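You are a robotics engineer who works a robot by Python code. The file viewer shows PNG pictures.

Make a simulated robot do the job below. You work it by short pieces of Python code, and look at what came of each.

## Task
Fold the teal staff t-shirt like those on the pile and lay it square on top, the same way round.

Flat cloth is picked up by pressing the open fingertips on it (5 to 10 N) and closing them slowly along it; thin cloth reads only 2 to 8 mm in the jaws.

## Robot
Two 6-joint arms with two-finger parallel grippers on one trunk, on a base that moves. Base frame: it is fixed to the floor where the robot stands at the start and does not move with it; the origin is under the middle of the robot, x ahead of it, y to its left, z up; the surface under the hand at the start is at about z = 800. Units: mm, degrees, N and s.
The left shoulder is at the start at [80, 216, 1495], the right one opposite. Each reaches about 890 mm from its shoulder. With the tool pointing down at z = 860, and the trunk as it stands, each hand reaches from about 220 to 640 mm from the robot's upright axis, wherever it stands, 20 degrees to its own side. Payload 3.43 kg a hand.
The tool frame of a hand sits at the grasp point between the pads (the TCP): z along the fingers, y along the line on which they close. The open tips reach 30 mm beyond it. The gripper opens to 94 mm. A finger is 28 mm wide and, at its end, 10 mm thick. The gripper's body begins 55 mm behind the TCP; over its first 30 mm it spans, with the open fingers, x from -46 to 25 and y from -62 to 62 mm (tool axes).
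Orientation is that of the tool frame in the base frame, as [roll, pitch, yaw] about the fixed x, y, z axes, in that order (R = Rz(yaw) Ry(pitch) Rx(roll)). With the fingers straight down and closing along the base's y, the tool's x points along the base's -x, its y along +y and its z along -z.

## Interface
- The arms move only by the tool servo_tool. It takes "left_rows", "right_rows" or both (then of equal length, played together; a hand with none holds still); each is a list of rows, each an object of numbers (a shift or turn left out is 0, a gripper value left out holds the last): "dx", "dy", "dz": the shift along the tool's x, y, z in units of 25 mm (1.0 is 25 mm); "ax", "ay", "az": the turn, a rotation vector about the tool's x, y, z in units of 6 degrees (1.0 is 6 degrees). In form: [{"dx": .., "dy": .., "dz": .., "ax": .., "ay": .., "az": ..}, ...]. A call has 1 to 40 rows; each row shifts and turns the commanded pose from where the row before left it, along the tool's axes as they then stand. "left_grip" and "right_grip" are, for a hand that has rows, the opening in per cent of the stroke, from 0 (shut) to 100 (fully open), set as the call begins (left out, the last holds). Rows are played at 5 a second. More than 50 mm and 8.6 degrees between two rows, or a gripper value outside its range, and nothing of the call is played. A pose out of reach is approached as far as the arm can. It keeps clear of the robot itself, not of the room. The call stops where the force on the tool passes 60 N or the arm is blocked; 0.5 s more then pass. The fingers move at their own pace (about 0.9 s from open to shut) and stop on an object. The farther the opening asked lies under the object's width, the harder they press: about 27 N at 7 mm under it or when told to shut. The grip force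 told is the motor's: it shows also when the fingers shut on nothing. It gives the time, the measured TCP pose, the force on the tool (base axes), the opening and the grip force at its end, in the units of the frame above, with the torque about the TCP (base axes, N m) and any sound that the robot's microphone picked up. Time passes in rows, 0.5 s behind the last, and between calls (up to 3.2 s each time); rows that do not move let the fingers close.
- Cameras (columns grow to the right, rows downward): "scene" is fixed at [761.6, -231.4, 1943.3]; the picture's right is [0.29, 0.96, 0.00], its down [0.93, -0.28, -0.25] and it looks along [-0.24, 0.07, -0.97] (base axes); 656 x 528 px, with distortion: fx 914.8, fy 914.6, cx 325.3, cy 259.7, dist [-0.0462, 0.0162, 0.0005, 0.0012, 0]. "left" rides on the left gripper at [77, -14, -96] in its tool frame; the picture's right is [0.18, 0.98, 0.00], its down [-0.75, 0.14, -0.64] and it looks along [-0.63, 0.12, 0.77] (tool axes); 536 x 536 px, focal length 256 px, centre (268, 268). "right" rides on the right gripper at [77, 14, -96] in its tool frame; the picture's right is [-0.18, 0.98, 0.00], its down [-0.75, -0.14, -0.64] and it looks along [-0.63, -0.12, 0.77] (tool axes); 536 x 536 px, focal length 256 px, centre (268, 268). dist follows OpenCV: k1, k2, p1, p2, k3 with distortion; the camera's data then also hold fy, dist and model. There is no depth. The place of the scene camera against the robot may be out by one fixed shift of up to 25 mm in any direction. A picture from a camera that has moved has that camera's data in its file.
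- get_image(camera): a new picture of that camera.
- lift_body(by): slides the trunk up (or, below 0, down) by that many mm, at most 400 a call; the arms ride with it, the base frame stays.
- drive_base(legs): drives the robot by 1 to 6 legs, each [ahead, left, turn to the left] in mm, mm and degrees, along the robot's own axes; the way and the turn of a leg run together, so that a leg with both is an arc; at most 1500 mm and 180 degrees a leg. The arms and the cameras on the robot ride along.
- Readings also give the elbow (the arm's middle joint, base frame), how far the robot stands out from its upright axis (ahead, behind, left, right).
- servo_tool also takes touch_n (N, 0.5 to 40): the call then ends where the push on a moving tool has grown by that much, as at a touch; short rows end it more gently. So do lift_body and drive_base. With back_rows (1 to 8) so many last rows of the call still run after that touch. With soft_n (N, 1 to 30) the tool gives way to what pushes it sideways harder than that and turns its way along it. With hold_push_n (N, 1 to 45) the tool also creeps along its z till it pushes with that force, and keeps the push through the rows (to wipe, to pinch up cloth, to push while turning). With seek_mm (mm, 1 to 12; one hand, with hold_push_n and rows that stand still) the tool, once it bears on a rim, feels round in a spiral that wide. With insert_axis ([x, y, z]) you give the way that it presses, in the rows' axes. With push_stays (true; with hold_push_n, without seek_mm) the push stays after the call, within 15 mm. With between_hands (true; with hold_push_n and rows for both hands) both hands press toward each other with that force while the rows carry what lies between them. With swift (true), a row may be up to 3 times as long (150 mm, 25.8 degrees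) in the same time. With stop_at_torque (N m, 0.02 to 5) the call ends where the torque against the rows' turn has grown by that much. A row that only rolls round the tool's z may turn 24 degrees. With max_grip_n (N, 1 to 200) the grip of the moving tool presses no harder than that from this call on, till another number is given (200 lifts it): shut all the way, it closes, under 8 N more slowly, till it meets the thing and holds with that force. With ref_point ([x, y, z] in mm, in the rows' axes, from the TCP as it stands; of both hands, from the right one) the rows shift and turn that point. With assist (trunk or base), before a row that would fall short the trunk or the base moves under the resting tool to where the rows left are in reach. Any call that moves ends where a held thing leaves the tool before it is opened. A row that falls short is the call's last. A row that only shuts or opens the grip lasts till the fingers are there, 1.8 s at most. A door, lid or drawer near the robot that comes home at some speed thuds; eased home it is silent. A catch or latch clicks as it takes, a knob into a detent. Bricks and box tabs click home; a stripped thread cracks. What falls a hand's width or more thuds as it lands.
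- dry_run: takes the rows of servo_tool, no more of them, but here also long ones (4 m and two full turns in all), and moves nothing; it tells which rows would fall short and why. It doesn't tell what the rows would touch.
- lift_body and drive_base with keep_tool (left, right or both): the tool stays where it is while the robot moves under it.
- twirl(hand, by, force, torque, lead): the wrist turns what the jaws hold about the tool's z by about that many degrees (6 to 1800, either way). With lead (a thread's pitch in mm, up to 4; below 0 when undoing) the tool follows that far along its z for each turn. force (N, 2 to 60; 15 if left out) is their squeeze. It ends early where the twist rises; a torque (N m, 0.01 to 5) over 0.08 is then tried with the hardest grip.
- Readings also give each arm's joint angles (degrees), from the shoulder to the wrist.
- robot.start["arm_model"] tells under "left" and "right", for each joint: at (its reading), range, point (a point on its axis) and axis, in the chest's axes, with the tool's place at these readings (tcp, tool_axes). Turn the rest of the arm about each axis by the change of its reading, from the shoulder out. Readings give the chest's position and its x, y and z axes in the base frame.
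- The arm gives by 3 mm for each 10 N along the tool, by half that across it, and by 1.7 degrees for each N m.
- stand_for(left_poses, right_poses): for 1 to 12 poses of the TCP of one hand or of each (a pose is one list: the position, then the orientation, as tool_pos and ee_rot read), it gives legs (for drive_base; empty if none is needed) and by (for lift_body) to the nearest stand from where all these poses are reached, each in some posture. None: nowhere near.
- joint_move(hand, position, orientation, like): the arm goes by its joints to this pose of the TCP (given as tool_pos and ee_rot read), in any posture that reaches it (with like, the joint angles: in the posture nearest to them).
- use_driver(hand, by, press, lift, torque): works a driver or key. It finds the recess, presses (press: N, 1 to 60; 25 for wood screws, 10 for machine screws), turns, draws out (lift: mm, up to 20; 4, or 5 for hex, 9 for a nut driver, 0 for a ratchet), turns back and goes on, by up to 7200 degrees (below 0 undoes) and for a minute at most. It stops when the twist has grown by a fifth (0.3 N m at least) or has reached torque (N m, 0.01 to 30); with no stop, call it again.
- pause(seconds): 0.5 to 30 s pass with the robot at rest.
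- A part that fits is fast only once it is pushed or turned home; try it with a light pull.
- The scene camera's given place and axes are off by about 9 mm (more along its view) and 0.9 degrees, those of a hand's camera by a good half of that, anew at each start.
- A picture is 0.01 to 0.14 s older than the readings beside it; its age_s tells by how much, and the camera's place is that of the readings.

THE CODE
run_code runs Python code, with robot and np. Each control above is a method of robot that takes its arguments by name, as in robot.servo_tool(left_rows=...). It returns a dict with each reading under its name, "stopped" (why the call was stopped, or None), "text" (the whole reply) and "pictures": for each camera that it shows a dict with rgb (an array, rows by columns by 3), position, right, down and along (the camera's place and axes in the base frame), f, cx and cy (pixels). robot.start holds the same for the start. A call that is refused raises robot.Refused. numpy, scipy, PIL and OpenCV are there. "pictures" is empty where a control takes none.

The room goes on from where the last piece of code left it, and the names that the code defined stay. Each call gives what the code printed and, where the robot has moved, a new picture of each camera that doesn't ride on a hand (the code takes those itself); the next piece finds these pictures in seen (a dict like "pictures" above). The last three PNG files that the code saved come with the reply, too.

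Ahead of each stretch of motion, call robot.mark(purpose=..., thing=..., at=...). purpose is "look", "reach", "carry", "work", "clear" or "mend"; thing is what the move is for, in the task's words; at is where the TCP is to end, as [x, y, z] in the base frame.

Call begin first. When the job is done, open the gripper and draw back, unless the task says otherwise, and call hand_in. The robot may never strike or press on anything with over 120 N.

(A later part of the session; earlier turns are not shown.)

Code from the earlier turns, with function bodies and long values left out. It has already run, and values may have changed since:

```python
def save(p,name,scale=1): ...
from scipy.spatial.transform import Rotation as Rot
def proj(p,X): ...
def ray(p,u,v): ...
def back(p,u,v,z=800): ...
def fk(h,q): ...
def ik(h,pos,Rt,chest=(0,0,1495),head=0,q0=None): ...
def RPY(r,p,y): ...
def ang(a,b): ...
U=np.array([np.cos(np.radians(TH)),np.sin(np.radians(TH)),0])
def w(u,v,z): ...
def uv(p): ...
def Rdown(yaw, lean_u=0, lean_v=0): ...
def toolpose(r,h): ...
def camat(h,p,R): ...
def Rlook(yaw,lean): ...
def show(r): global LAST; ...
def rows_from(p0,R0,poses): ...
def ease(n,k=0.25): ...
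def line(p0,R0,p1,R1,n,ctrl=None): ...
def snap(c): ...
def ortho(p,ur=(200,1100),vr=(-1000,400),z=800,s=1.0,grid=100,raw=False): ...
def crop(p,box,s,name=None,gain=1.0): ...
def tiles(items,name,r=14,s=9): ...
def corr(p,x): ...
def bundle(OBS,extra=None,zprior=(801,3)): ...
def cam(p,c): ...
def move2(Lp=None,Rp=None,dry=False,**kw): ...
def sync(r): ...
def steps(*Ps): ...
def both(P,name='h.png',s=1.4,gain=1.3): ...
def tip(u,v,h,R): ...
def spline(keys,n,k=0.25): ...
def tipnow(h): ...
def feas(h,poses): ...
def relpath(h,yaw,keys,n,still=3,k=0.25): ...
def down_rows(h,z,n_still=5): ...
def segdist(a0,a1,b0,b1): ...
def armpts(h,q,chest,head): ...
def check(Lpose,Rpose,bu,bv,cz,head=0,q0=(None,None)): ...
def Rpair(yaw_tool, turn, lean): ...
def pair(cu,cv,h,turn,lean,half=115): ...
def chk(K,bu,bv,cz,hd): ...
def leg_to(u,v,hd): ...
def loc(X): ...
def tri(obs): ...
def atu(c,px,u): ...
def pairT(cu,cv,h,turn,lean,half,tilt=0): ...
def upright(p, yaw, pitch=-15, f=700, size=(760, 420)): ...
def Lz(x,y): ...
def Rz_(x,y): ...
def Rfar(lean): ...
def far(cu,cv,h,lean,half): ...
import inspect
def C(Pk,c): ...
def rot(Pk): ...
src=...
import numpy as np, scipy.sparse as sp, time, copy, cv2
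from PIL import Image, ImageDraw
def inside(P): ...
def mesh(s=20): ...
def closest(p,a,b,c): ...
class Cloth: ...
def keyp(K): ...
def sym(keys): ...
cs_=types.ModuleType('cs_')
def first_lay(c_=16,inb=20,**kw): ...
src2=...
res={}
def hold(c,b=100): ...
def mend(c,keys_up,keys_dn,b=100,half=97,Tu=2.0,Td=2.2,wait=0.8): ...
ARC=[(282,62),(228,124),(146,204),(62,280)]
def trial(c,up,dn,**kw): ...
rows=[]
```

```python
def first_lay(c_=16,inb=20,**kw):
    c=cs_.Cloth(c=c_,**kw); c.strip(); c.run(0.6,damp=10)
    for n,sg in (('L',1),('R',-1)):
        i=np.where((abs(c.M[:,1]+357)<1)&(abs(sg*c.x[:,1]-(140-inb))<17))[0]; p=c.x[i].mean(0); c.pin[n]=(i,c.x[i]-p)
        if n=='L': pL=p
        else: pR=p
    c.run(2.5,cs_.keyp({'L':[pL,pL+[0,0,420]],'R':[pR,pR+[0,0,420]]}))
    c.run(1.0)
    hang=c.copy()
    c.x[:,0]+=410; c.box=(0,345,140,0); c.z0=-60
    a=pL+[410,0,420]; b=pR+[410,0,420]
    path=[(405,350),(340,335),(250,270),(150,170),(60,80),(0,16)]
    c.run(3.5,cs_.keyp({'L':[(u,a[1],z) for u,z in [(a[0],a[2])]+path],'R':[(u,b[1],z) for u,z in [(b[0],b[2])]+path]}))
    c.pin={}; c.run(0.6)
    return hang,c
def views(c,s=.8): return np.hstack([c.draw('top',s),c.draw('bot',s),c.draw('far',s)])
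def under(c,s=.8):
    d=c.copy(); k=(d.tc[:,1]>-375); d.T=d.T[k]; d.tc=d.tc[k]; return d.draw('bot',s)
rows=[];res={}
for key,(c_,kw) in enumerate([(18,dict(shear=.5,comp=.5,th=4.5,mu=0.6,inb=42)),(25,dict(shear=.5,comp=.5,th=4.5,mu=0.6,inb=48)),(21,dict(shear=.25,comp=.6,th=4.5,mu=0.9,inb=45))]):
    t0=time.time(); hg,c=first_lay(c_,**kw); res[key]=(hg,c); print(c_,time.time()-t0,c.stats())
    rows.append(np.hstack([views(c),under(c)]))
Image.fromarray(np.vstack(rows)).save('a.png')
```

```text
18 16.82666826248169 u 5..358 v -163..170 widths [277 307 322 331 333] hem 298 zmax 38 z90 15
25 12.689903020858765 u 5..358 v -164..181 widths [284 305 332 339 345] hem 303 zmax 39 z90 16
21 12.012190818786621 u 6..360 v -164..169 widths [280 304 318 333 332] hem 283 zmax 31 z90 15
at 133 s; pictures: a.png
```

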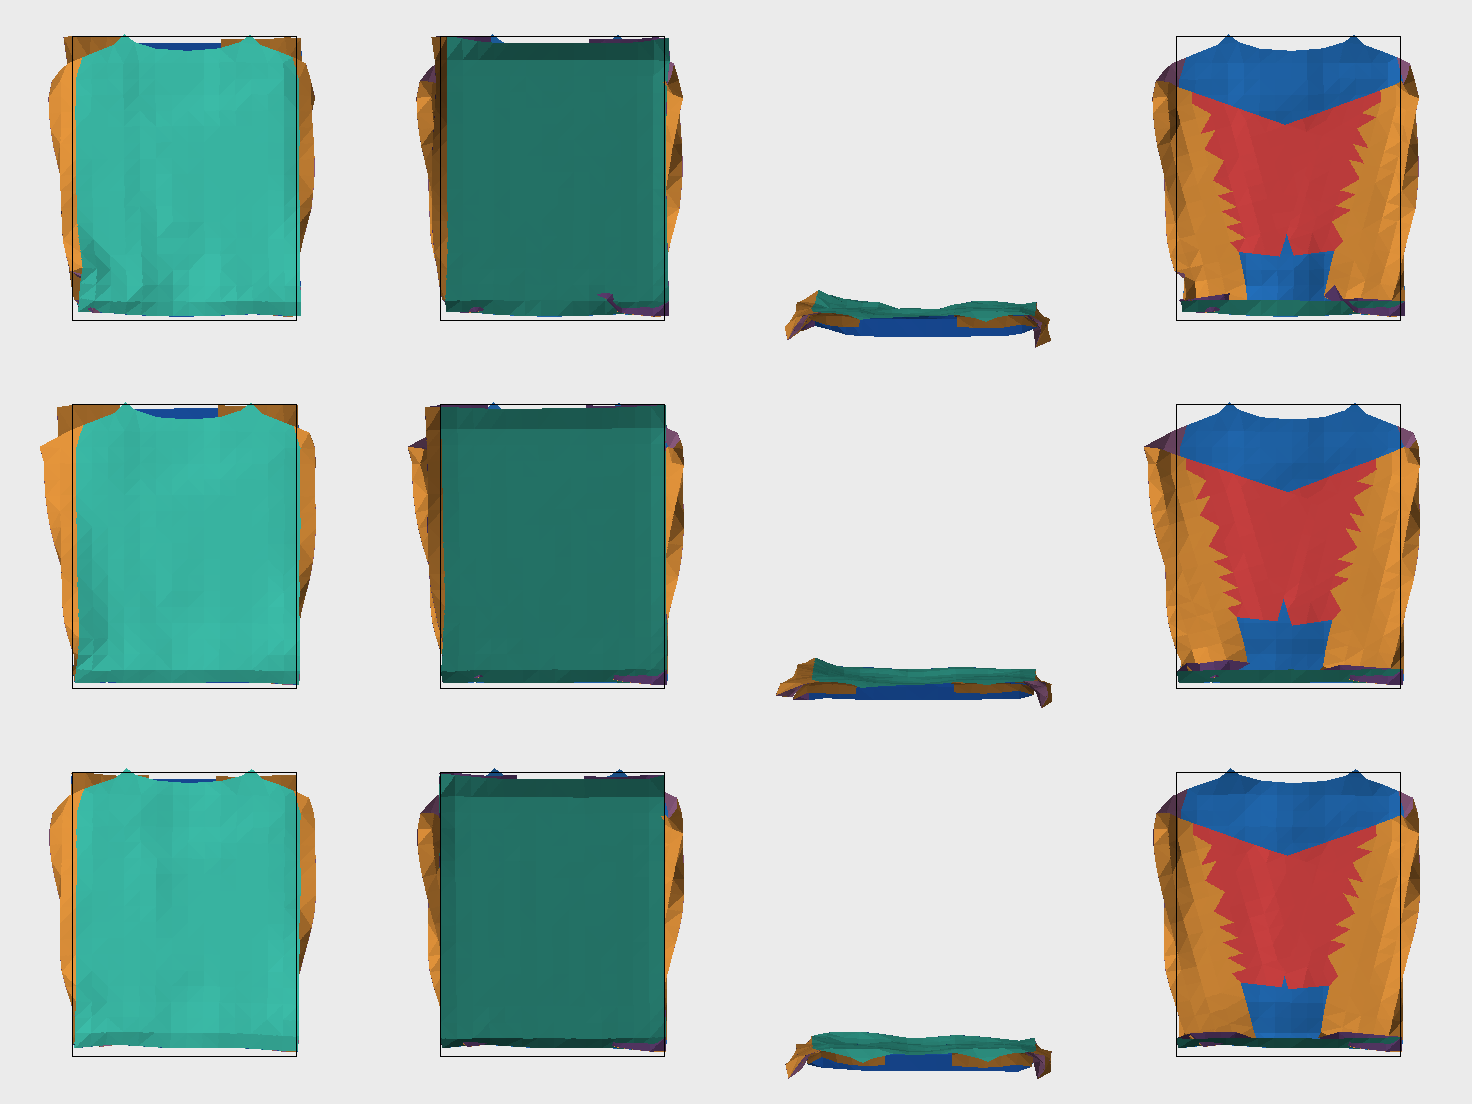

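```python
def draw_in(c,u,v0,v1,lift,du=0,r=15,T=1.6):
    c=c.copy(); K={}
    for n,sg in (('L',1),('R',-1)):
        i=c.grab(n,(u,sg*v0,0),r,c.M[:,1]>-350); p=c.x[i].mean(0); c.pin[n]=(i,c.x[i]-p)
        K[n]=[p,(p[0]+du*.7,sg*(v0*.7+v1*.3),p[2]+lift*.8),(p[0]+du,sg*(v0*.15+v1*.85),p[2]+lift),(p[0]+du*.1,sg*v1,p[2]+8)]
    c.run(T,cs_.keyp(K)); c.pin={}; c.run(0.4); return c
def spread(c,half=99,u=312,lift=25):
    c,pL,pR=hold(c); K={n:[p,((p[0]+u)/2,(p[1]+sg*half)/2,p[2]+lift),(u,sg*half,28)] for n,p,sg in (('L',pL,1),('R',pR,-1))}
    c.run(1.2,cs_.keyp(K)); c.pin={}; c.run(0.4); return c
def row(c,*more): return np.hstack([views(c),under(c)]+list(more))
rows=[]
for k in (1,2):
    top,e=mend(res[k][1],[(240,95),(290,90),(350,60)],[(365,25)],Tu=2,Td=.6,wait=0); print('E',e.stats()); rows.append(row(e,top.draw('side',.8)))
    a=draw_in(res[k][1],240,105,55,40); print('in',a.stats()); b=spread(a); print('sp',b.stats()); rows.append(row(b,a.draw('top',.8)))
Image.fromarray(np.vstack(rows)).save('a.png')
```

```text
E u 24..373 v -164..171 widths [198 299 315 328 335] hem 302 zmax 42 z90 16
in u 6..357 v -156..159 widths [281 296 307 308 300] hem 302 zmax 45 z90 25
sp u 6..358 v -159..159 widths [281 296 310 312 306] hem 302 zmax 43 z90 23
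E u 19..375 v -164..164 widths [278 302 319 320 328] hem 283 zmax 30 z90 15
in u 7..361 v -157..156 widths [280 296 310 313 313] hem 283 zmax 32 z90 21
sp u 7..356 v -157..156 widths [280 296 311 313 312] hem 283 zmax 33 z90 21
at 133 s; pictures: a.png
```

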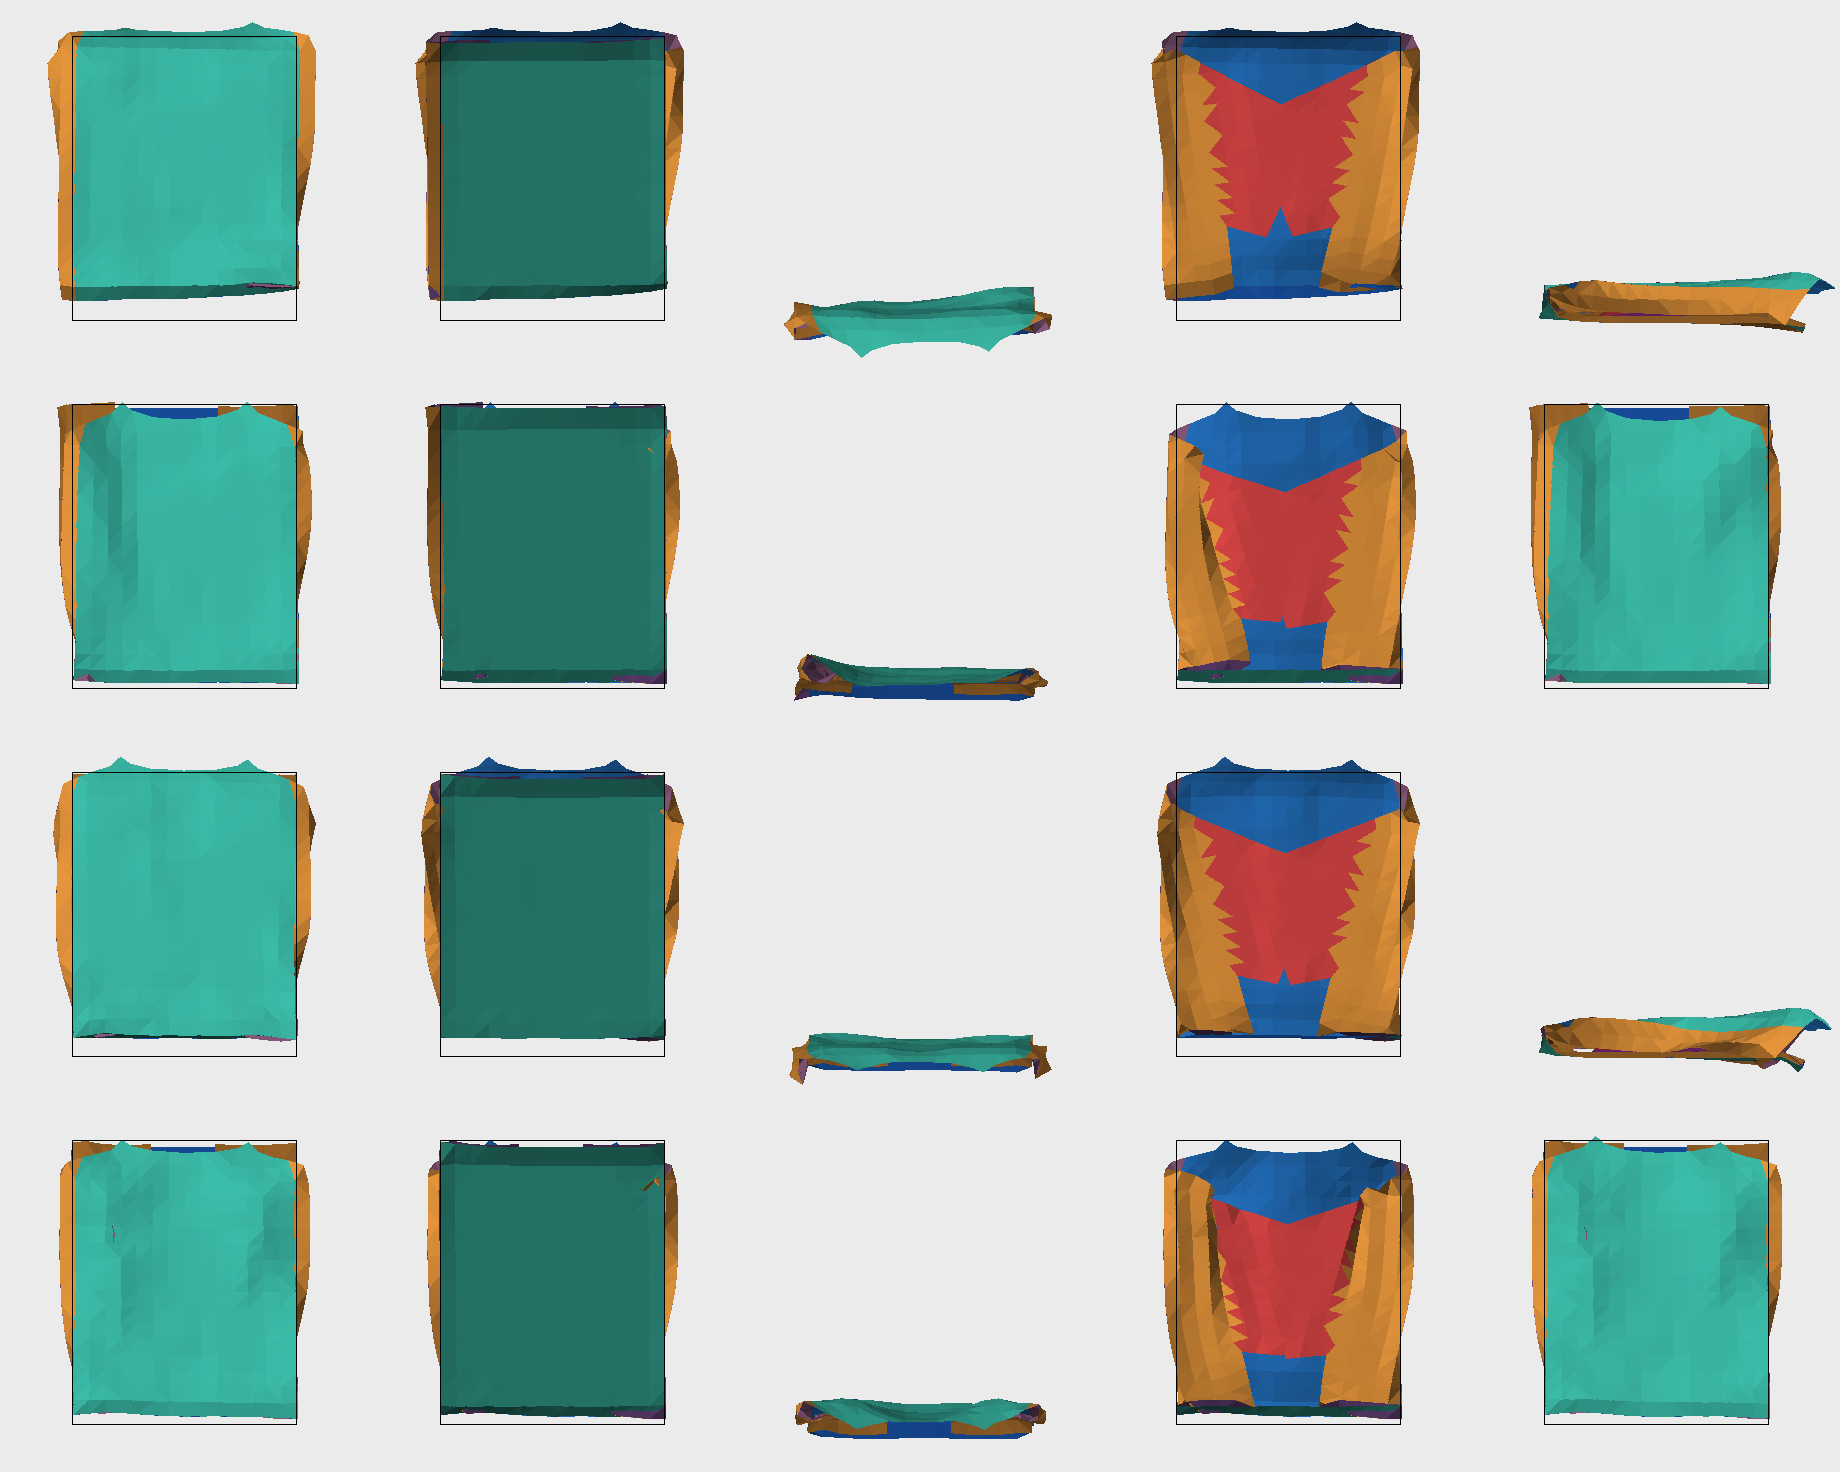

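```python
def draw_in2(c,u,v0,v1,lift,op=50,allL=False,T=1.5,du=0,endh=6):
    c=c.copy(); K={};K1={}
    b,a=c.M.T; top=(a>-350); 
    for n,sg in (('L',1),('R',-1)):
        for f,s2 in (('o',1),('i',-1)):
            q=np.array([u,sg*(v0+s2*op/2)]); d=np.linalg.norm((c.x[:,:2]-q)*[.6,1],axis=1); idx=[]
            lay=[top&(abs(b)<150),top&(sg*b>175)]+([~top&(abs(b)<135),~top&(sg*b>160)] if allL else [])
            for m in lay:
                j=np.where(m)[0]; j=j[np.argsort(d[j])[:2]]; idx+=[k for k in j if d[k]<17]
            i=np.array(idx); p=c.x[i].mean(0); c.pin[n+f]=(i,c.x[i]-p)
            p1=p+[0,-sg*(op-12),0] if f=='o' else p+[0,0,0.01]
            K1[n+f]=[p,p1]; dv=-sg*(v0-op/2+6-v1)
            K[n+f]=[p1,p1+[du*.7,dv*.3,lift*.8],p1+[du,dv*.85,lift],p1+[0,dv,endh]]
    c.run(0.6,cs_.keyp(K1)); c.run(T,cs_.keyp(K)); mid=c.copy(); c.pin={}; c.run(0.6); return mid,c
rows=[]
for args in [(240,105,55,40),(210,105,55,40),(210,105,40,40),(180,105,50,40),(210,105,50,80),(210,105,55,10)]:
    r_=[]
    for k in (1,2):
        m,e=draw_in2(res[k][1],*args); print(args,k,e.stats()); r_+=[e.draw('top',.7),under(e,.7),e.draw('far',.7)]
    rows.append(np.hstack(r_))
Image.fromarray(np.vstack(rows)).save('a.png')
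```

```text
(240, 105, 55, 40) 1 u 5..361 v -165..159 widths [281 293 314 325 319] hem 303 zmax 43 z90 23
(240, 105, 55, 40) 2 u 9..355 v -154..142 widths [278 276 270 262 294] hem 283 zmax 57 z90 26
(210, 105, 55, 40) 1 u 5..357 v -147..177 widths [292 289 279 295 324] hem 302 zmax 63 z90 28
(210, 105, 55, 40) 2 u 7..361 v -154..149 widths [277 270 242 291 303] hem 284 zmax 63 z90 30
(210, 105, 40, 40) 1 u 5..358 v -144..145 widths [275 267 247 254 286] hem 282 zmax 70 z90 34
(210, 105, 40, 40) 2 u 7..356 v -163..141 widths [276 269 274 277 291] hem 282 zmax 43 z90 26
(180, 105, 50, 40) 1 u 4..357 v -158..181 widths [279 284 301 335 336] hem 302 zmax 56 z90 26
(180, 105, 50, 40) 2 u 7..354 v -158..163 widths [275 265 240 315 318] hem 283 zmax 56 z90 29
(210, 105, 50, 80) 1 u 7..359 v -143..158 widths [275 280 270 272 285] hem 281 zmax 46 z90 28
(210, 105, 50, 80) 2 u 8..357 v -141..144 widths [275 266 235 260 266] hem 283 zmax 62 z90 32
(210, 105, 55, 10) 1 u 4..356 v -169..173 widths [295 300 324 332 343] hem 302 zmax 34 z90 16
(210, 105, 55, 10) 2 u 5..358 v -166..154 widths [280 290 312 316 321] hem 283 zmax 36 z90 21
at 133 s; pictures: a.png
```

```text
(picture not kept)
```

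```python
def draw_in(c,u,v0,v1,lift,du=0,r=15,T=1.6,allL=False,over=0):
    c=c.copy(); K={}
    for n,sg in (('L',1),('R',-1)):
        i=c.grab(n,(u,sg*v0,0),r,None if allL else c.M[:,1]>-350); p=c.x[i].mean(0); c.pin[n]=(i,c.x[i]-p)
        K[n]=[p,(p[0]+du*.7,sg*(v0*.7+v1*.3),p[2]+lift*.8),(p[0]+du,sg*(v0*.15+v1*.85-over),p[2]+lift),(p[0]+du*.1,sg*v1,p[2]+10)]
    c.run(T,cs_.keyp(K)); mid=c.copy(); c.pin={}; c.run(0.7); return mid,c
rows=[]
for args in [(240,115,50,40),(220,115,50,40),(240,115,50,80),(240,115,35,50),(220,100,40,60),(260,115,50,60)]:
    r_=[]
    for k in (1,2):
        m,e=draw_in(res[k][1],*args); print(args,k,e.stats()); r_+=[e.draw('top',.7),under(e,.7),e.draw('far',.7)]
    rows.append(np.hstack(r_))
Image.fromarray(np.vstack(rows)).save('a.png')
```

```text
(240, 115, 50, 40) 1 u 5..357 v -165..180 widths [283 301 327 337 339] hem 303 zmax 44 z90 16
(240, 115, 50, 40) 2 u 7..363 v -158..147 widths [279 280 283 298 305] hem 283 zmax 36 z90 24
(220, 115, 50, 40) 1 u 5..359 v -152..159 widths [281 290 297 292 279] hem 302 zmax 44 z90 26
(220, 115, 50, 40) 2 u 11..366 v -142..142 widths [277 276 272 267 264] hem 284 zmax 42 z90 28
(240, 115, 50, 80) 1 u 6..362 v -169..159 widths [282 288 306 305 300] hem 302 zmax 39 z90 23
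(240, 115, 50, 80) 2 u 12..366 v -141..141 widths [276 273 265 256 248] hem 283 zmax 40 z90 28
(240, 115, 35, 50) 1 u 8..364 v -143..159 widths [280 278 277 272 265] hem 302 zmax 47 z90 31
(240, 115, 35, 50) 2 u 12..364 v -141..142 widths [276 273 269 262 253] hem 283 zmax 49 z90 29
(220, 100, 40, 60) 1 u 7..364 v -144..159 widths [280 278 269 261 251] hem 302 zmax 52 z90 33
(220, 100, 40, 60) 2 u 5..364 v -168..142 widths [278 281 296 294 291] hem 283 zmax 37 z90 23
(260, 115, 50, 60) 1 u 6..358 v -143..183 widths [280 296 305 318 315] hem 302 zmax 43 z90 25
(260, 115, 50, 60) 2 u 12..368 v -141..141 widths [276 274 269 265 264] hem 283 zmax 38 z90 28
at 133 s; pictures: a.png
```

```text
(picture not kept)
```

```python
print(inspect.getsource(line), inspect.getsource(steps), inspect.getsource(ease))
UA=Rot.from_euler('z',1.3,degrees=True).as_matrix()@U
def farT(cu,cv,h,lean,half,roll=0):
    a=np.radians(1.3)
    RL=Rot.from_rotvec(UA*np.radians(-roll)).as_matrix()@Rfar(lean); RR=Rot.from_rotvec(UA*np.radians(roll)).as_matrix()@Rfar(lean)
    return tip(cu-half*np.sin(a),cv+half,h,RL),tip(cu+half*np.sin(a),cv-half,h,RR)
a,b=farT(775,-806,80,24,60,16); print(uv(a[0]),uv(b[0]))
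def mk(keys,n,k=0.25):
    K=spline(keys,n,k); PP=[farT(*q) for q in K]; return [p[0] for p in PP],[p[1] for p in PP]
DN=[(789,-805.5,156.5,39.7,91.5,0),(832,-805.5,116,33,92,0),(861,-805,78,27,92,0)]
RG=[(861,-805,78,27,92,0),(845,-805,112,26,98,0),(795,-806,122,24,102,0),(768,-806,100,24,102,0)]
IN=[(778,-806,76,24,102,0),(776,-806,112,24,92,5),(776,-806,124,24,68,14),(778,-806,88,24,60,17)]
L1,R1=mk(DN,8); L2,R2=mk(RG,9); L3,R3=mk(IN,12)
d=move2(L1+L2+L3,R1+R2+R3,dry=True)
```

```text
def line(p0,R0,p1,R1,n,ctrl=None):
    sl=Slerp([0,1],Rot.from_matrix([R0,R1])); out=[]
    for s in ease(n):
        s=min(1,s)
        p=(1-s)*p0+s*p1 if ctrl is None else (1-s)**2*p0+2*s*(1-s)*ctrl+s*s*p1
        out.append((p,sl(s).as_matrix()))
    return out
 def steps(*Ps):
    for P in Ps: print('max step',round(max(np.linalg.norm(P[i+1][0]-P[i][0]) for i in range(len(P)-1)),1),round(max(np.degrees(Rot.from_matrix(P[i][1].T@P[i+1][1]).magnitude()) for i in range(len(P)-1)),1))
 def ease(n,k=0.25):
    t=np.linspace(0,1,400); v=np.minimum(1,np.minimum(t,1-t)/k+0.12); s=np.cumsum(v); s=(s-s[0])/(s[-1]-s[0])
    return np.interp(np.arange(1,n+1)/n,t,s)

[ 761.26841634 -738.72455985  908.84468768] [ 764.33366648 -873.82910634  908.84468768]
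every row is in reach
at 133 s; pictures: scene
```

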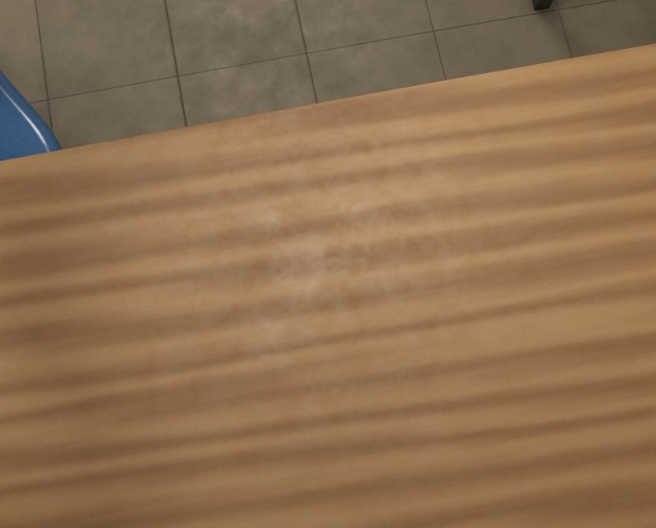

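```python
robot.mark(purpose='mend',thing='teal staff t-shirt',at=[float(x) for x in L1[-1][0]])
r=move2(L1,R1)
print(tipnow('left'),tipnow('right'))
P29={c:cam(snap(c),c) for c in ('left','right')}
def upshow(P,name='h.png',s=1.5,g=1.4):
    a=np.hstack([P[c]['rgb'][::-1,::-1] for c in ('left','right')]); a=np.clip(a*g,0,255).astype(np.uint8)
    Image.fromarray(a).resize((int(a.shape[1]*s),int(a.shape[0]*s)),Image.LANCZOS).save(name)
upshow(P29)
```

```text
t 135.9 stopped: None base [-28.9, -812.5, -4.5] chest z 1292.8
  left uvz [ 844.9 -714.3  907.6] rot [179.7, 27.1, 175.6] F [2.0, -2.4, -0.5] w 8.2 g 25.1 q [-12.7, 54.9, 0.0, 37.4, -6.6, -66.0, 14.0]
  right uvz [ 849.5 -897.7  906.6] rot [-180.0, 26.7, 175.6] F [-3.4, 1.0, 2.5] w 8.2 g 22.0 q [-10.0, 53.3, 0.0, 40.4, -4.8, -67.4, 10.8]
   ["left joints allow a turn about the tool's z of: [180.0, -150.0]", "right joints allow a turn about the tool's z of: [160.0, -180.0]"]
[ 858.58226152 -713.84723088   78.39398195] [ 862.93260424 -897.36484691   77.29885835]
at 136 s; pictures: scene, h.png
```

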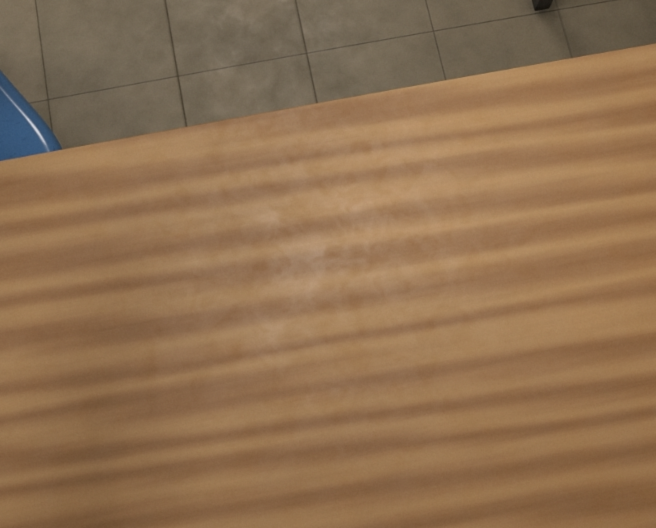

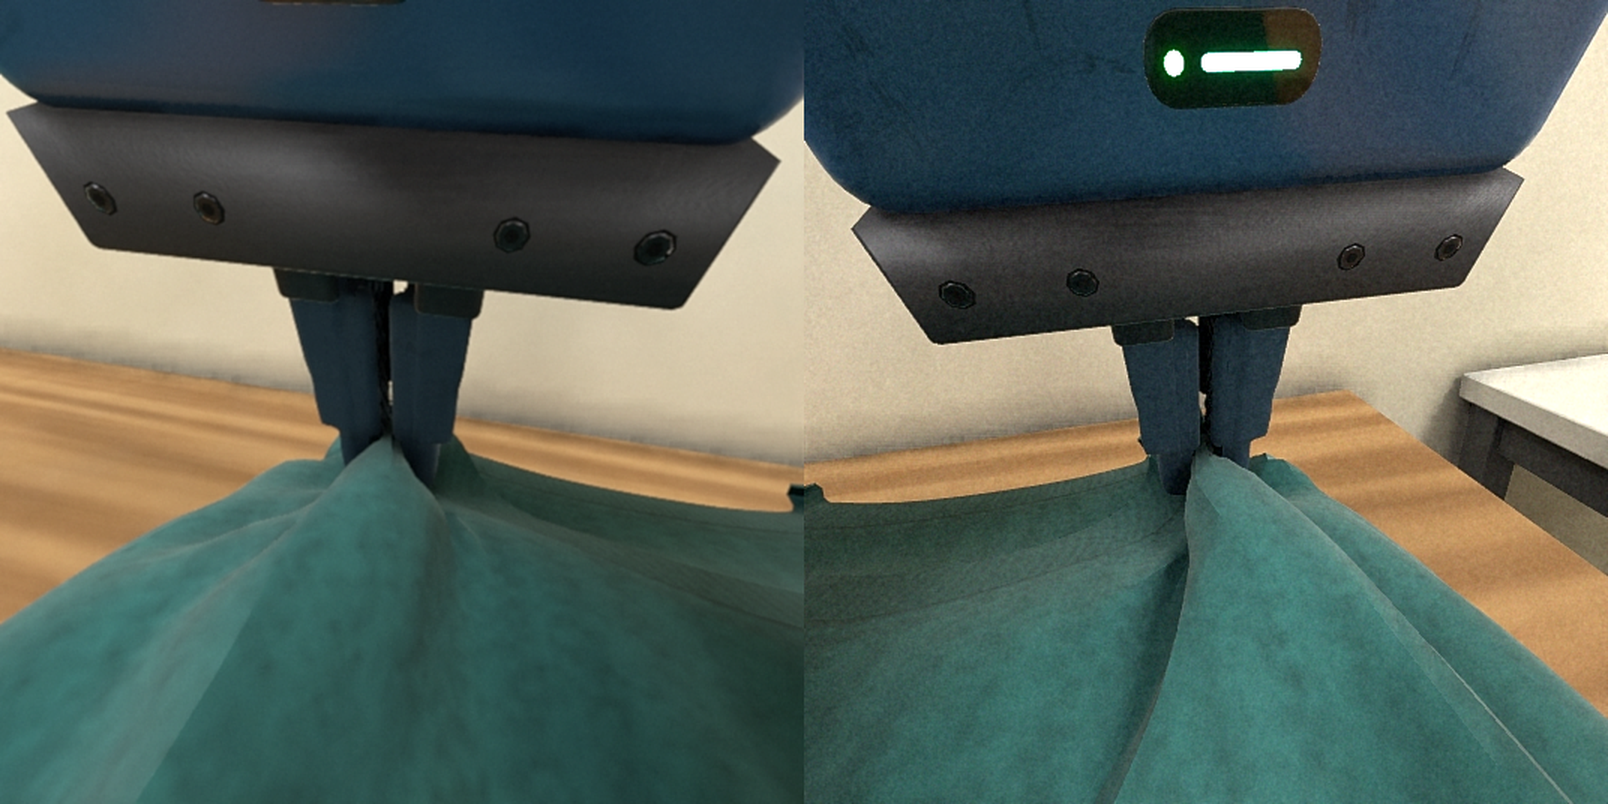

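```python
RG=[(861,-805.5,78,27,92,0),(856,-805.5,104,26,99,0),(820,-806,150,24,102,0),(745,-806,178,22,102,0)]
L2,R2=mk(RG,8)
pre=[farT(861,-805.5,78,27,h_) for h_ in (92,93,96)]
L2=[p[0] for p in pre]+[farT(860,-805.5,84,27,98)[0]]+L2[1:]; R2=[p[1] for p in pre]+[farT(860,-805.5,84,27,98)[1]]+R2[1:]
steps(L2,R2)
d=move2(L2,R2,dry=True)
if 'every row is in reach' in d['text']:
    robot.mark(purpose='mend',thing='teal staff t-shirt',at=[float(x) for x in L2[-1][0]])
    r=move2(L2,R2,left_grip=53,right_grip=53)
    P30={c:cam(snap(c),c) for c in ('left','right')}
    upshow(P30)
    Image.fromarray(np.clip(np.hstack([np.array(ortho(P30[c],ur=(600,960),vr=(-1030,-590),z=874,s=1.8,grid=50)) for c in ('left','right')])*1.4,0,255).astype(np.uint8)).save('o.png')
```

```text
max step 26.5 1.2
max step 26.5 1.2
every row is in reach
t 138.7 stopped: None base [-28.9, -812.5, -4.5] chest z 1292.8
  left uvz [ 731.7 -702.7 1008.4] rot [-179.7, 22.3, 175.3] F [1.7, 0.4, -1.5] w 50.2 g 0.1 q [-13.2, 39.9, 0.0, 86.8, -4.8, -104.8, 10.8]
  right uvz [ 735.4 -907.8 1006.9] rot [-179.9, 22.3, 175.7] F [0.0, -0.1, 1.5] w 49.4 g 0.0 q [-11.0, 39.0, 0.0, 88.2, -4.3, -105.2, 9.0]
   ["left joints allow a turn about the tool's z of: [180.0, -160.0]", "right joints allow a turn about the tool's z of: [160.0, -180.0]"]
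at 139 s; pictures: scene, h.png, o.png
```

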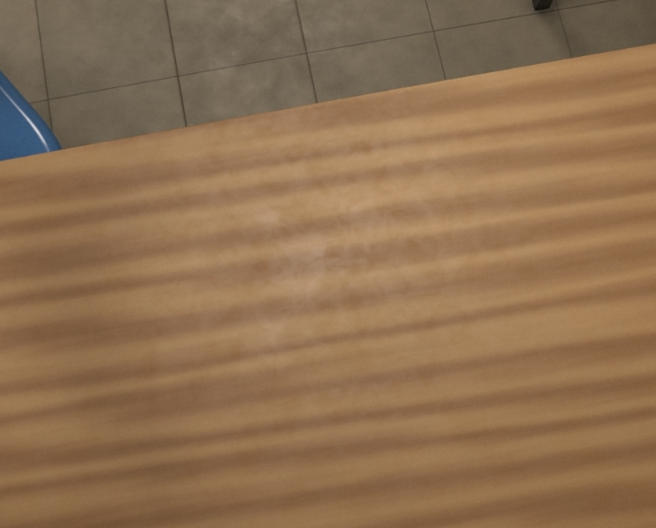

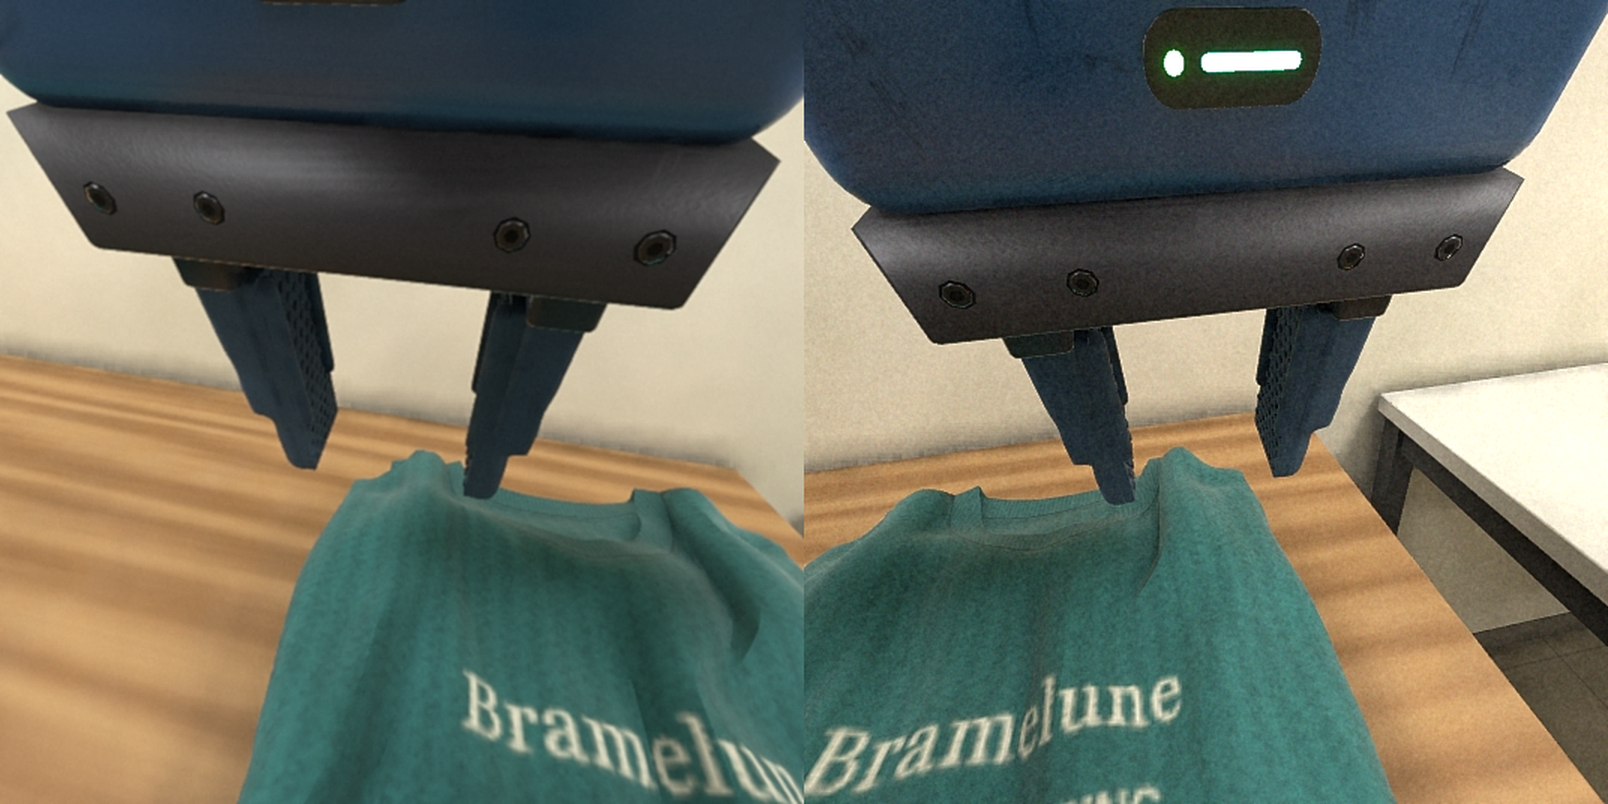

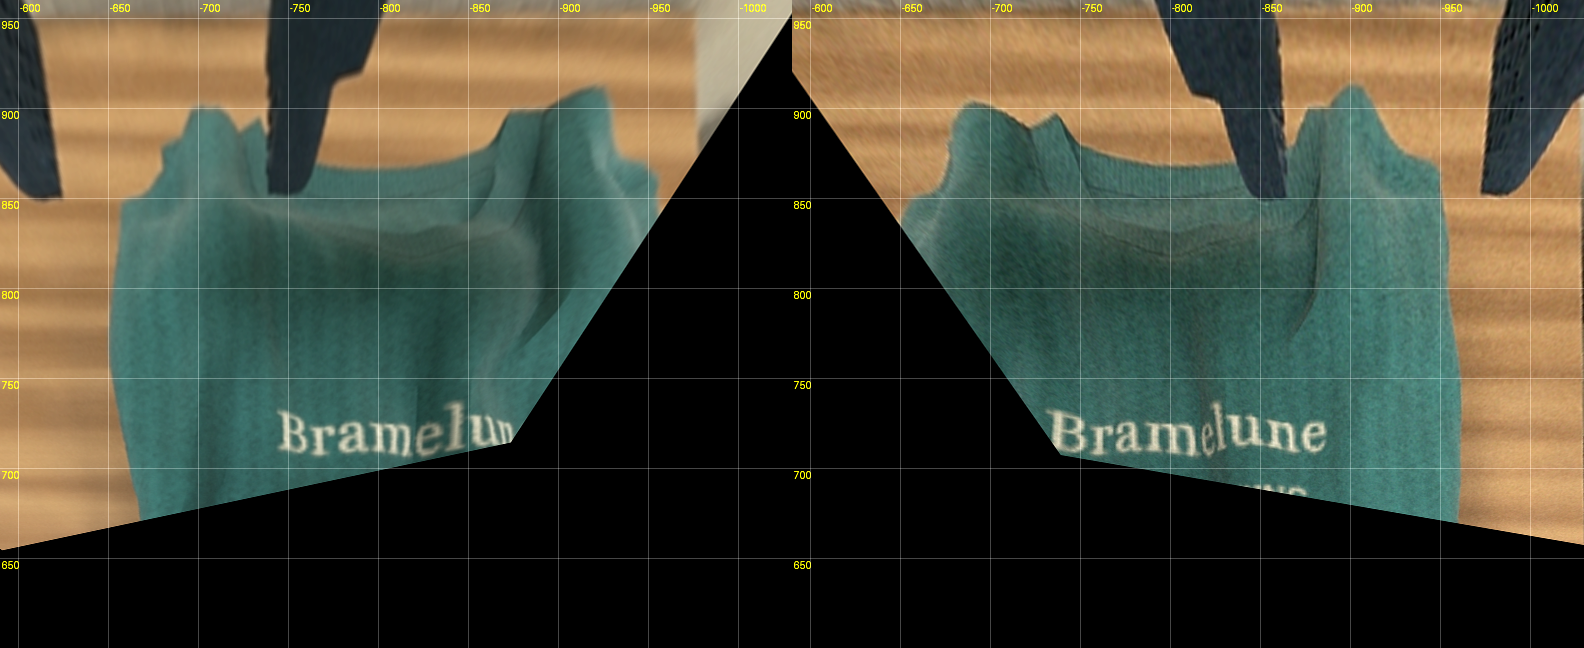

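```python
for end in [(640,-808,290,4,112,0),(640,-808,250,4,112,0),(650,-808,290,12,112,0),(620,-808,290,15,112,0),(660,-808,260,0,112,0)]:
    CL=[(745,-806,178,22,102,0),((745+end[0])/2+10,-807,(178+end[2])/2+10,(22+end[3])/2,107,0),end]
    L4,R4=mk(CL,8); print(end); d=move2(L4,R4,dry=True)
```

```text
(640, -808, 290, 4, 112, 0)
left hand would fall short: row 3, 4, 5, 6, 7, 8 (row 3: joint 5 at its end (1 is at the shoulder); short by 14.0 mm and 2.0 degrees; no clear posture reaches the last pose from here; it does with the base -71.0 mm ahead and 71.0 to the left and the trunk moved by 150.0; with assist the robot looks for a place from which the rows are in reach)
right hand would fall short: row 3, 4, 5, 6, 7, 8 (row 3: joint 5 at its end (1 is at the shoulder); short by 16.0 mm and 2.0 degrees; no clear posture reaches the last pose from here; it does with the base -100.0 mm ahead and 0.0 to the left and the trunk moved by 150.0; with assist the robot looks for a place from which the rows are in reach)
(640, -808, 250, 4, 112, 0)
left hand would fall short: row 3, 4, 5, 6, 7, 8 (row 3: joint 5 at its end (1 is at the shoulder); short by 9.0 mm and 1.0 degrees; the last pose is in reach with the trunk moved by 200.0 mm; with assist the robot looks for a place from which the rows are in reach)
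right hand would fall short: row 3, 4, 5, 6, 7, 8 (row 3: joint 5 at its end (1 is at the shoulder); short by 11.0 mm and 2.0 degrees; the last pose is in reach with the trunk moved by 200.0 mm; with assist the robot looks for a place from which the rows are in reach)
(650, -808, 290, 12, 112, 0)
left hand would fall short: row 3, 4, 5, 6, 7, 8 (row 3: joint 5 at its end (1 is at the shoulder); short by 5.0 mm and 0.0 degrees; the last pose is in reach with the trunk moved by 200.0 mm; with assist the robot looks for a place from which the rows are in reach)
right hand would fall short: row 3, 4, 5, 6, 7, 8 (row 3: joint 5 at its end (1 is at the shoulder); short by 8.0 mm and 1.0 degrees; the last pose is in reach with the trunk moved by 200.0 mm; with assist the robot looks for a place from which the rows are in reach)
(620, -808, 290, 15, 112, 0)
left hand would fall short: row 3, 4, 5, 6, 7, 8 (row 3: joint 5 at its end (1 is at the shoulder); short by 11.0 mm and 1.0 degrees; the last pose is in reach with the trunk moved by 200.0 mm; with assist the robot looks for a place from which the rows are in reach)
right hand would fall short: row 3, 4, 5, 6, 7, 8 (row 3: joint 5 at its end (1 is at the shoulder); short by 13.0 mm and 1.0 degrees; the last pose is in reach with the trunk moved by 200.0 mm; with assist the robot looks for a place from which the rows are in reach)
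(660, -808, 260, 0, 112, 0)
left hand would fall short: row 3, 4, 5, 6, 7, 8 (row 3: joint 5 at its end (1 is at the shoulder); short by 8.0 mm and 1.0 degrees; the last pose is in reach with the trunk moved by 200.0 mm; with assist the robot looks for a place from which the rows are in reach)
right hand would fall short: row 3, 4, 5, 6, 7, 8 (row 3: joint 5 at its end (1 is at the shoulder); short by 10.0 mm and 2.0 degrees; the last pose is in reach with the trunk moved by 200.0 mm; with assist the robot looks for a place from which the rows are in reach)
at 139 s; pictures: scene
```

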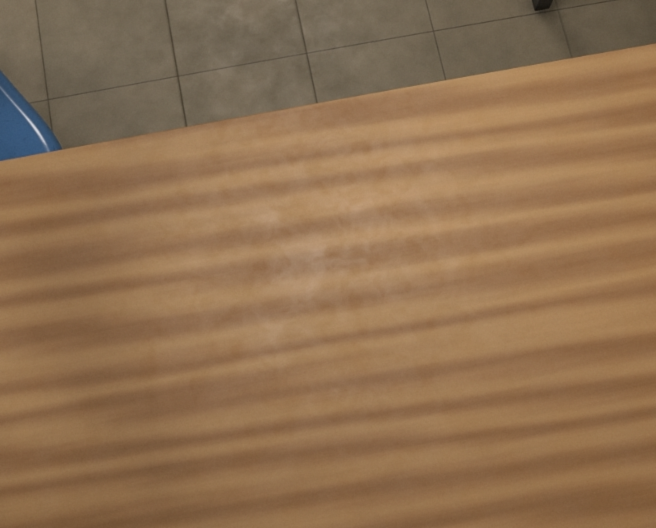

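```python
def sweep(Pq,ur=(540,930),vr=(-990,-620),zs=np.arange(852,925,1.5),win=13):
    best=None; sc=[]
    for z in zs:
        A=[ortho(Pq[c],ur=ur,vr=vr,z=z,s=1,raw=True).astype(np.float32)[...,1] for c in ('left','right')]
        ok=(A[0]>0)&(A[1]>0)
        A=[cv2.GaussianBlur(np.log(a+5),(0,0),1.2)-cv2.GaussianBlur(np.log(a+5),(0,0),7) for a in A]
        g=lambda x:cv2.GaussianBlur(x,(0,0),win*.6)
        sc.append(np.where(ok,g(A[0]*A[1])/np.sqrt(g(A[0]**2)*g(A[1]**2)+1e-12),-1))
    sc=np.array(sc); return zs[sc.argmax(0)],sc.max(0)
def hmap(Pq,name,ur=(540,930),vr=(-990,-620),**kw):
    Zm,S_=sweep(Pq,ur,vr,**kw)
    col=cv2.applyColorMap(np.clip((Zm-855)/60*255,0,255).astype(np.uint8),cv2.COLORMAP_TURBO)[...,::-1].copy(); col[S_<0.35]=0
    Image.fromarray(col).resize((col.shape[1]*2,col.shape[0]*2),Image.NEAREST).save(name)
    for u in range(ur[1]-20,ur[0],-20):
        print(u,' '.join('%3d'%(Zm[ur[1]-u,vr[1]-v]-861) if S_[ur[1]-u,vr[1]-v]>0.35 else '  .' for v in range(-660,-961,-20)))
    return Zm,S_
_=hmap(P30,'a.png',ur=(680,930))
```

```text
910   7  16  52  12   .   .   .  -3   0   .   .   7  22  48   7  60
890  22  25  63  18   .   .   .  -9  12   .   .  -9  24   9  16  52
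870  12  39  42  16   0   .  -9  -7  24   .   .  21  18  24  30  19
850  24   .  52   .   3   1   4   9  10  46  15  18   .   .   .   .
830   .   .   .   6  40  16  19  21  24   .  45  43   .   .   .   .
810   .   .   .   3  30   1  30  42  34  24  25  25   .  34   .   .
790   .   7   .   3  40  48  30  54  36  25  31  30   .   .   .   .
770   .   .   .   .  -6  48  -9  42  37  37  33  33   .   .   .   .
750   .   .   .   .   .  19   6  19  33  36  60   .   .   .   .   .
730   .   .   .  -3   .  21  22  22  28  30   9   3   .   .   .   .
710   .   .   .   .   .   .  48  46  42  30   .   .   .   .   .   .
690   .   .   .   .   .   .  57  58  63   .   .   .   .   .   .   .
at 139 s; pictures: a.png
```

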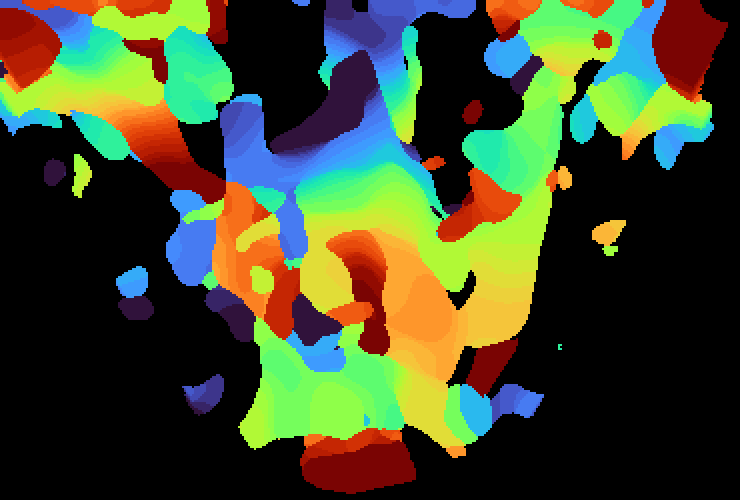

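```python
robot.mark(purpose='clear',thing='teal staff t-shirt',at=[float(x) for x in farT(550,-810,310,22,112)[0][0]])
r=robot.lift_body(by=160); show(r); sync(r)
t=(tipnow('left')+tipnow('right'))/2; print(t)
for end in [(555,-810,320,22,115,0),(555,-810,300,22,115,0),(550,-810,300,27,115,0),(540,-810,300,32,115,0),(570,-810,290,18,115,0)]:
    CL=[(t[0],t[1],t[2],22.3,102,0),end]
    L4,R4=mk(CL,8); print(end); d=move2(L4,R4,dry=True)
    if 'every row is in reach' in d['text']: break
else: L4=None
if L4 is not None:
    r=move2(L4,R4,left_grip=100,right_grip=100)
    P31={c:cam(snap(c),c) for c in ('left','right')}
    upshow(P31)
    Image.fromarray(np.clip(np.hstack([np.array(ortho(P31[c],ur=(500,960),vr=(-1030,-590),z=874,s=1.8,grid=50)) for c in ('left','right')])*1.4,0,255).astype(np.uint8)).save('o.png')
```

```text
t 141.1 stopped: None base [-28.9, -812.5, -4.5] chest z 1453.1
  left uvz [ 732.1 -702.4 1167.5] rot [-179.7, 22.3, 175.3] F [0.2, 0.1, -1.5] w 50.2 g 0.1 q [-13.2, 39.8, 0.0, 86.7, -4.7, -104.7, 10.8]
  right uvz [ 736.6 -908.2 1166.7] rot [-179.9, 22.3, 175.6] F [-1.0, 0.0, 1.1] w 49.4 g 0.1 q [-11.0, 39.1, 0.0, 88.0, -4.3, -105.0, 9.0]
[ 745.74593421 -805.17123806  336.84391982]
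(555, -810, 320, 22, 115, 0)
left hand would fall short: row 5, 6, 7 (row 5: joint 5 at its end (1 is at the shoulder); short by 21.0 mm and 0.0 degrees; the last pose is in reach with the trunk moved by 50.0 mm; with assist the robot looks for a place from which the rows are in reach)
right hand would fall short: row 5, 6, 7 (row 5: joint 5 at its end (1 is at the shoulder); short by 21.0 mm and 0.0 degrees; the last pose is in reach with the trunk moved by 50.0 mm; with assist the robot looks for a place from which the rows are in reach)
(555, -810, 300, 22, 115, 0)
left hand would fall short: row 6, 7 (row 6: joint 5 at its end (1 is at the shoulder); short by 21.0 mm and 0.0 degrees; the last pose is in reach with the trunk moved by 50.0 mm; with assist the robot looks for a place from which the rows are in reach)
right hand would fall short: row 6, 7 (row 6: joint 5 at its end (1 is at the shoulder); short by 21.0 mm and 0.0 degrees; the last pose is in reach with the trunk moved by 50.0 mm; with assist the robot looks for a place from which the rows are in reach)
(550, -810, 300, 27, 115, 0)
every row is in reach
t 143.3 stopped: None base [-28.8, -812.5, -4.5] chest z 1453.1
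  left uvz [ 534.1 -696.1 1131.3] rot [179.9, 26.6, 175.6] F [2.3, 0.2, -0.5] w 93.6 g 0.1 q [-20.1, 9.0, 0.0, 129.6, -9.8, -113.1, 14.3]
  right uvz [ 538.6 -925.6 1130.7] rot [-179.8, 26.8, 175.8] F [-1.1, 0.3, 2.3] w 93.6 g 0.1 q [-16.0, 7.8, 0.0, 131.1, -7.9, -112.8, 11.0]
   ["left joints allow a turn about the tool's z of: [180.0, -150.0]", "right joints allow a turn about the tool's z of: [160.0, -180.0]"]
at 143 s; pictures: scene, h.png, o.png
```

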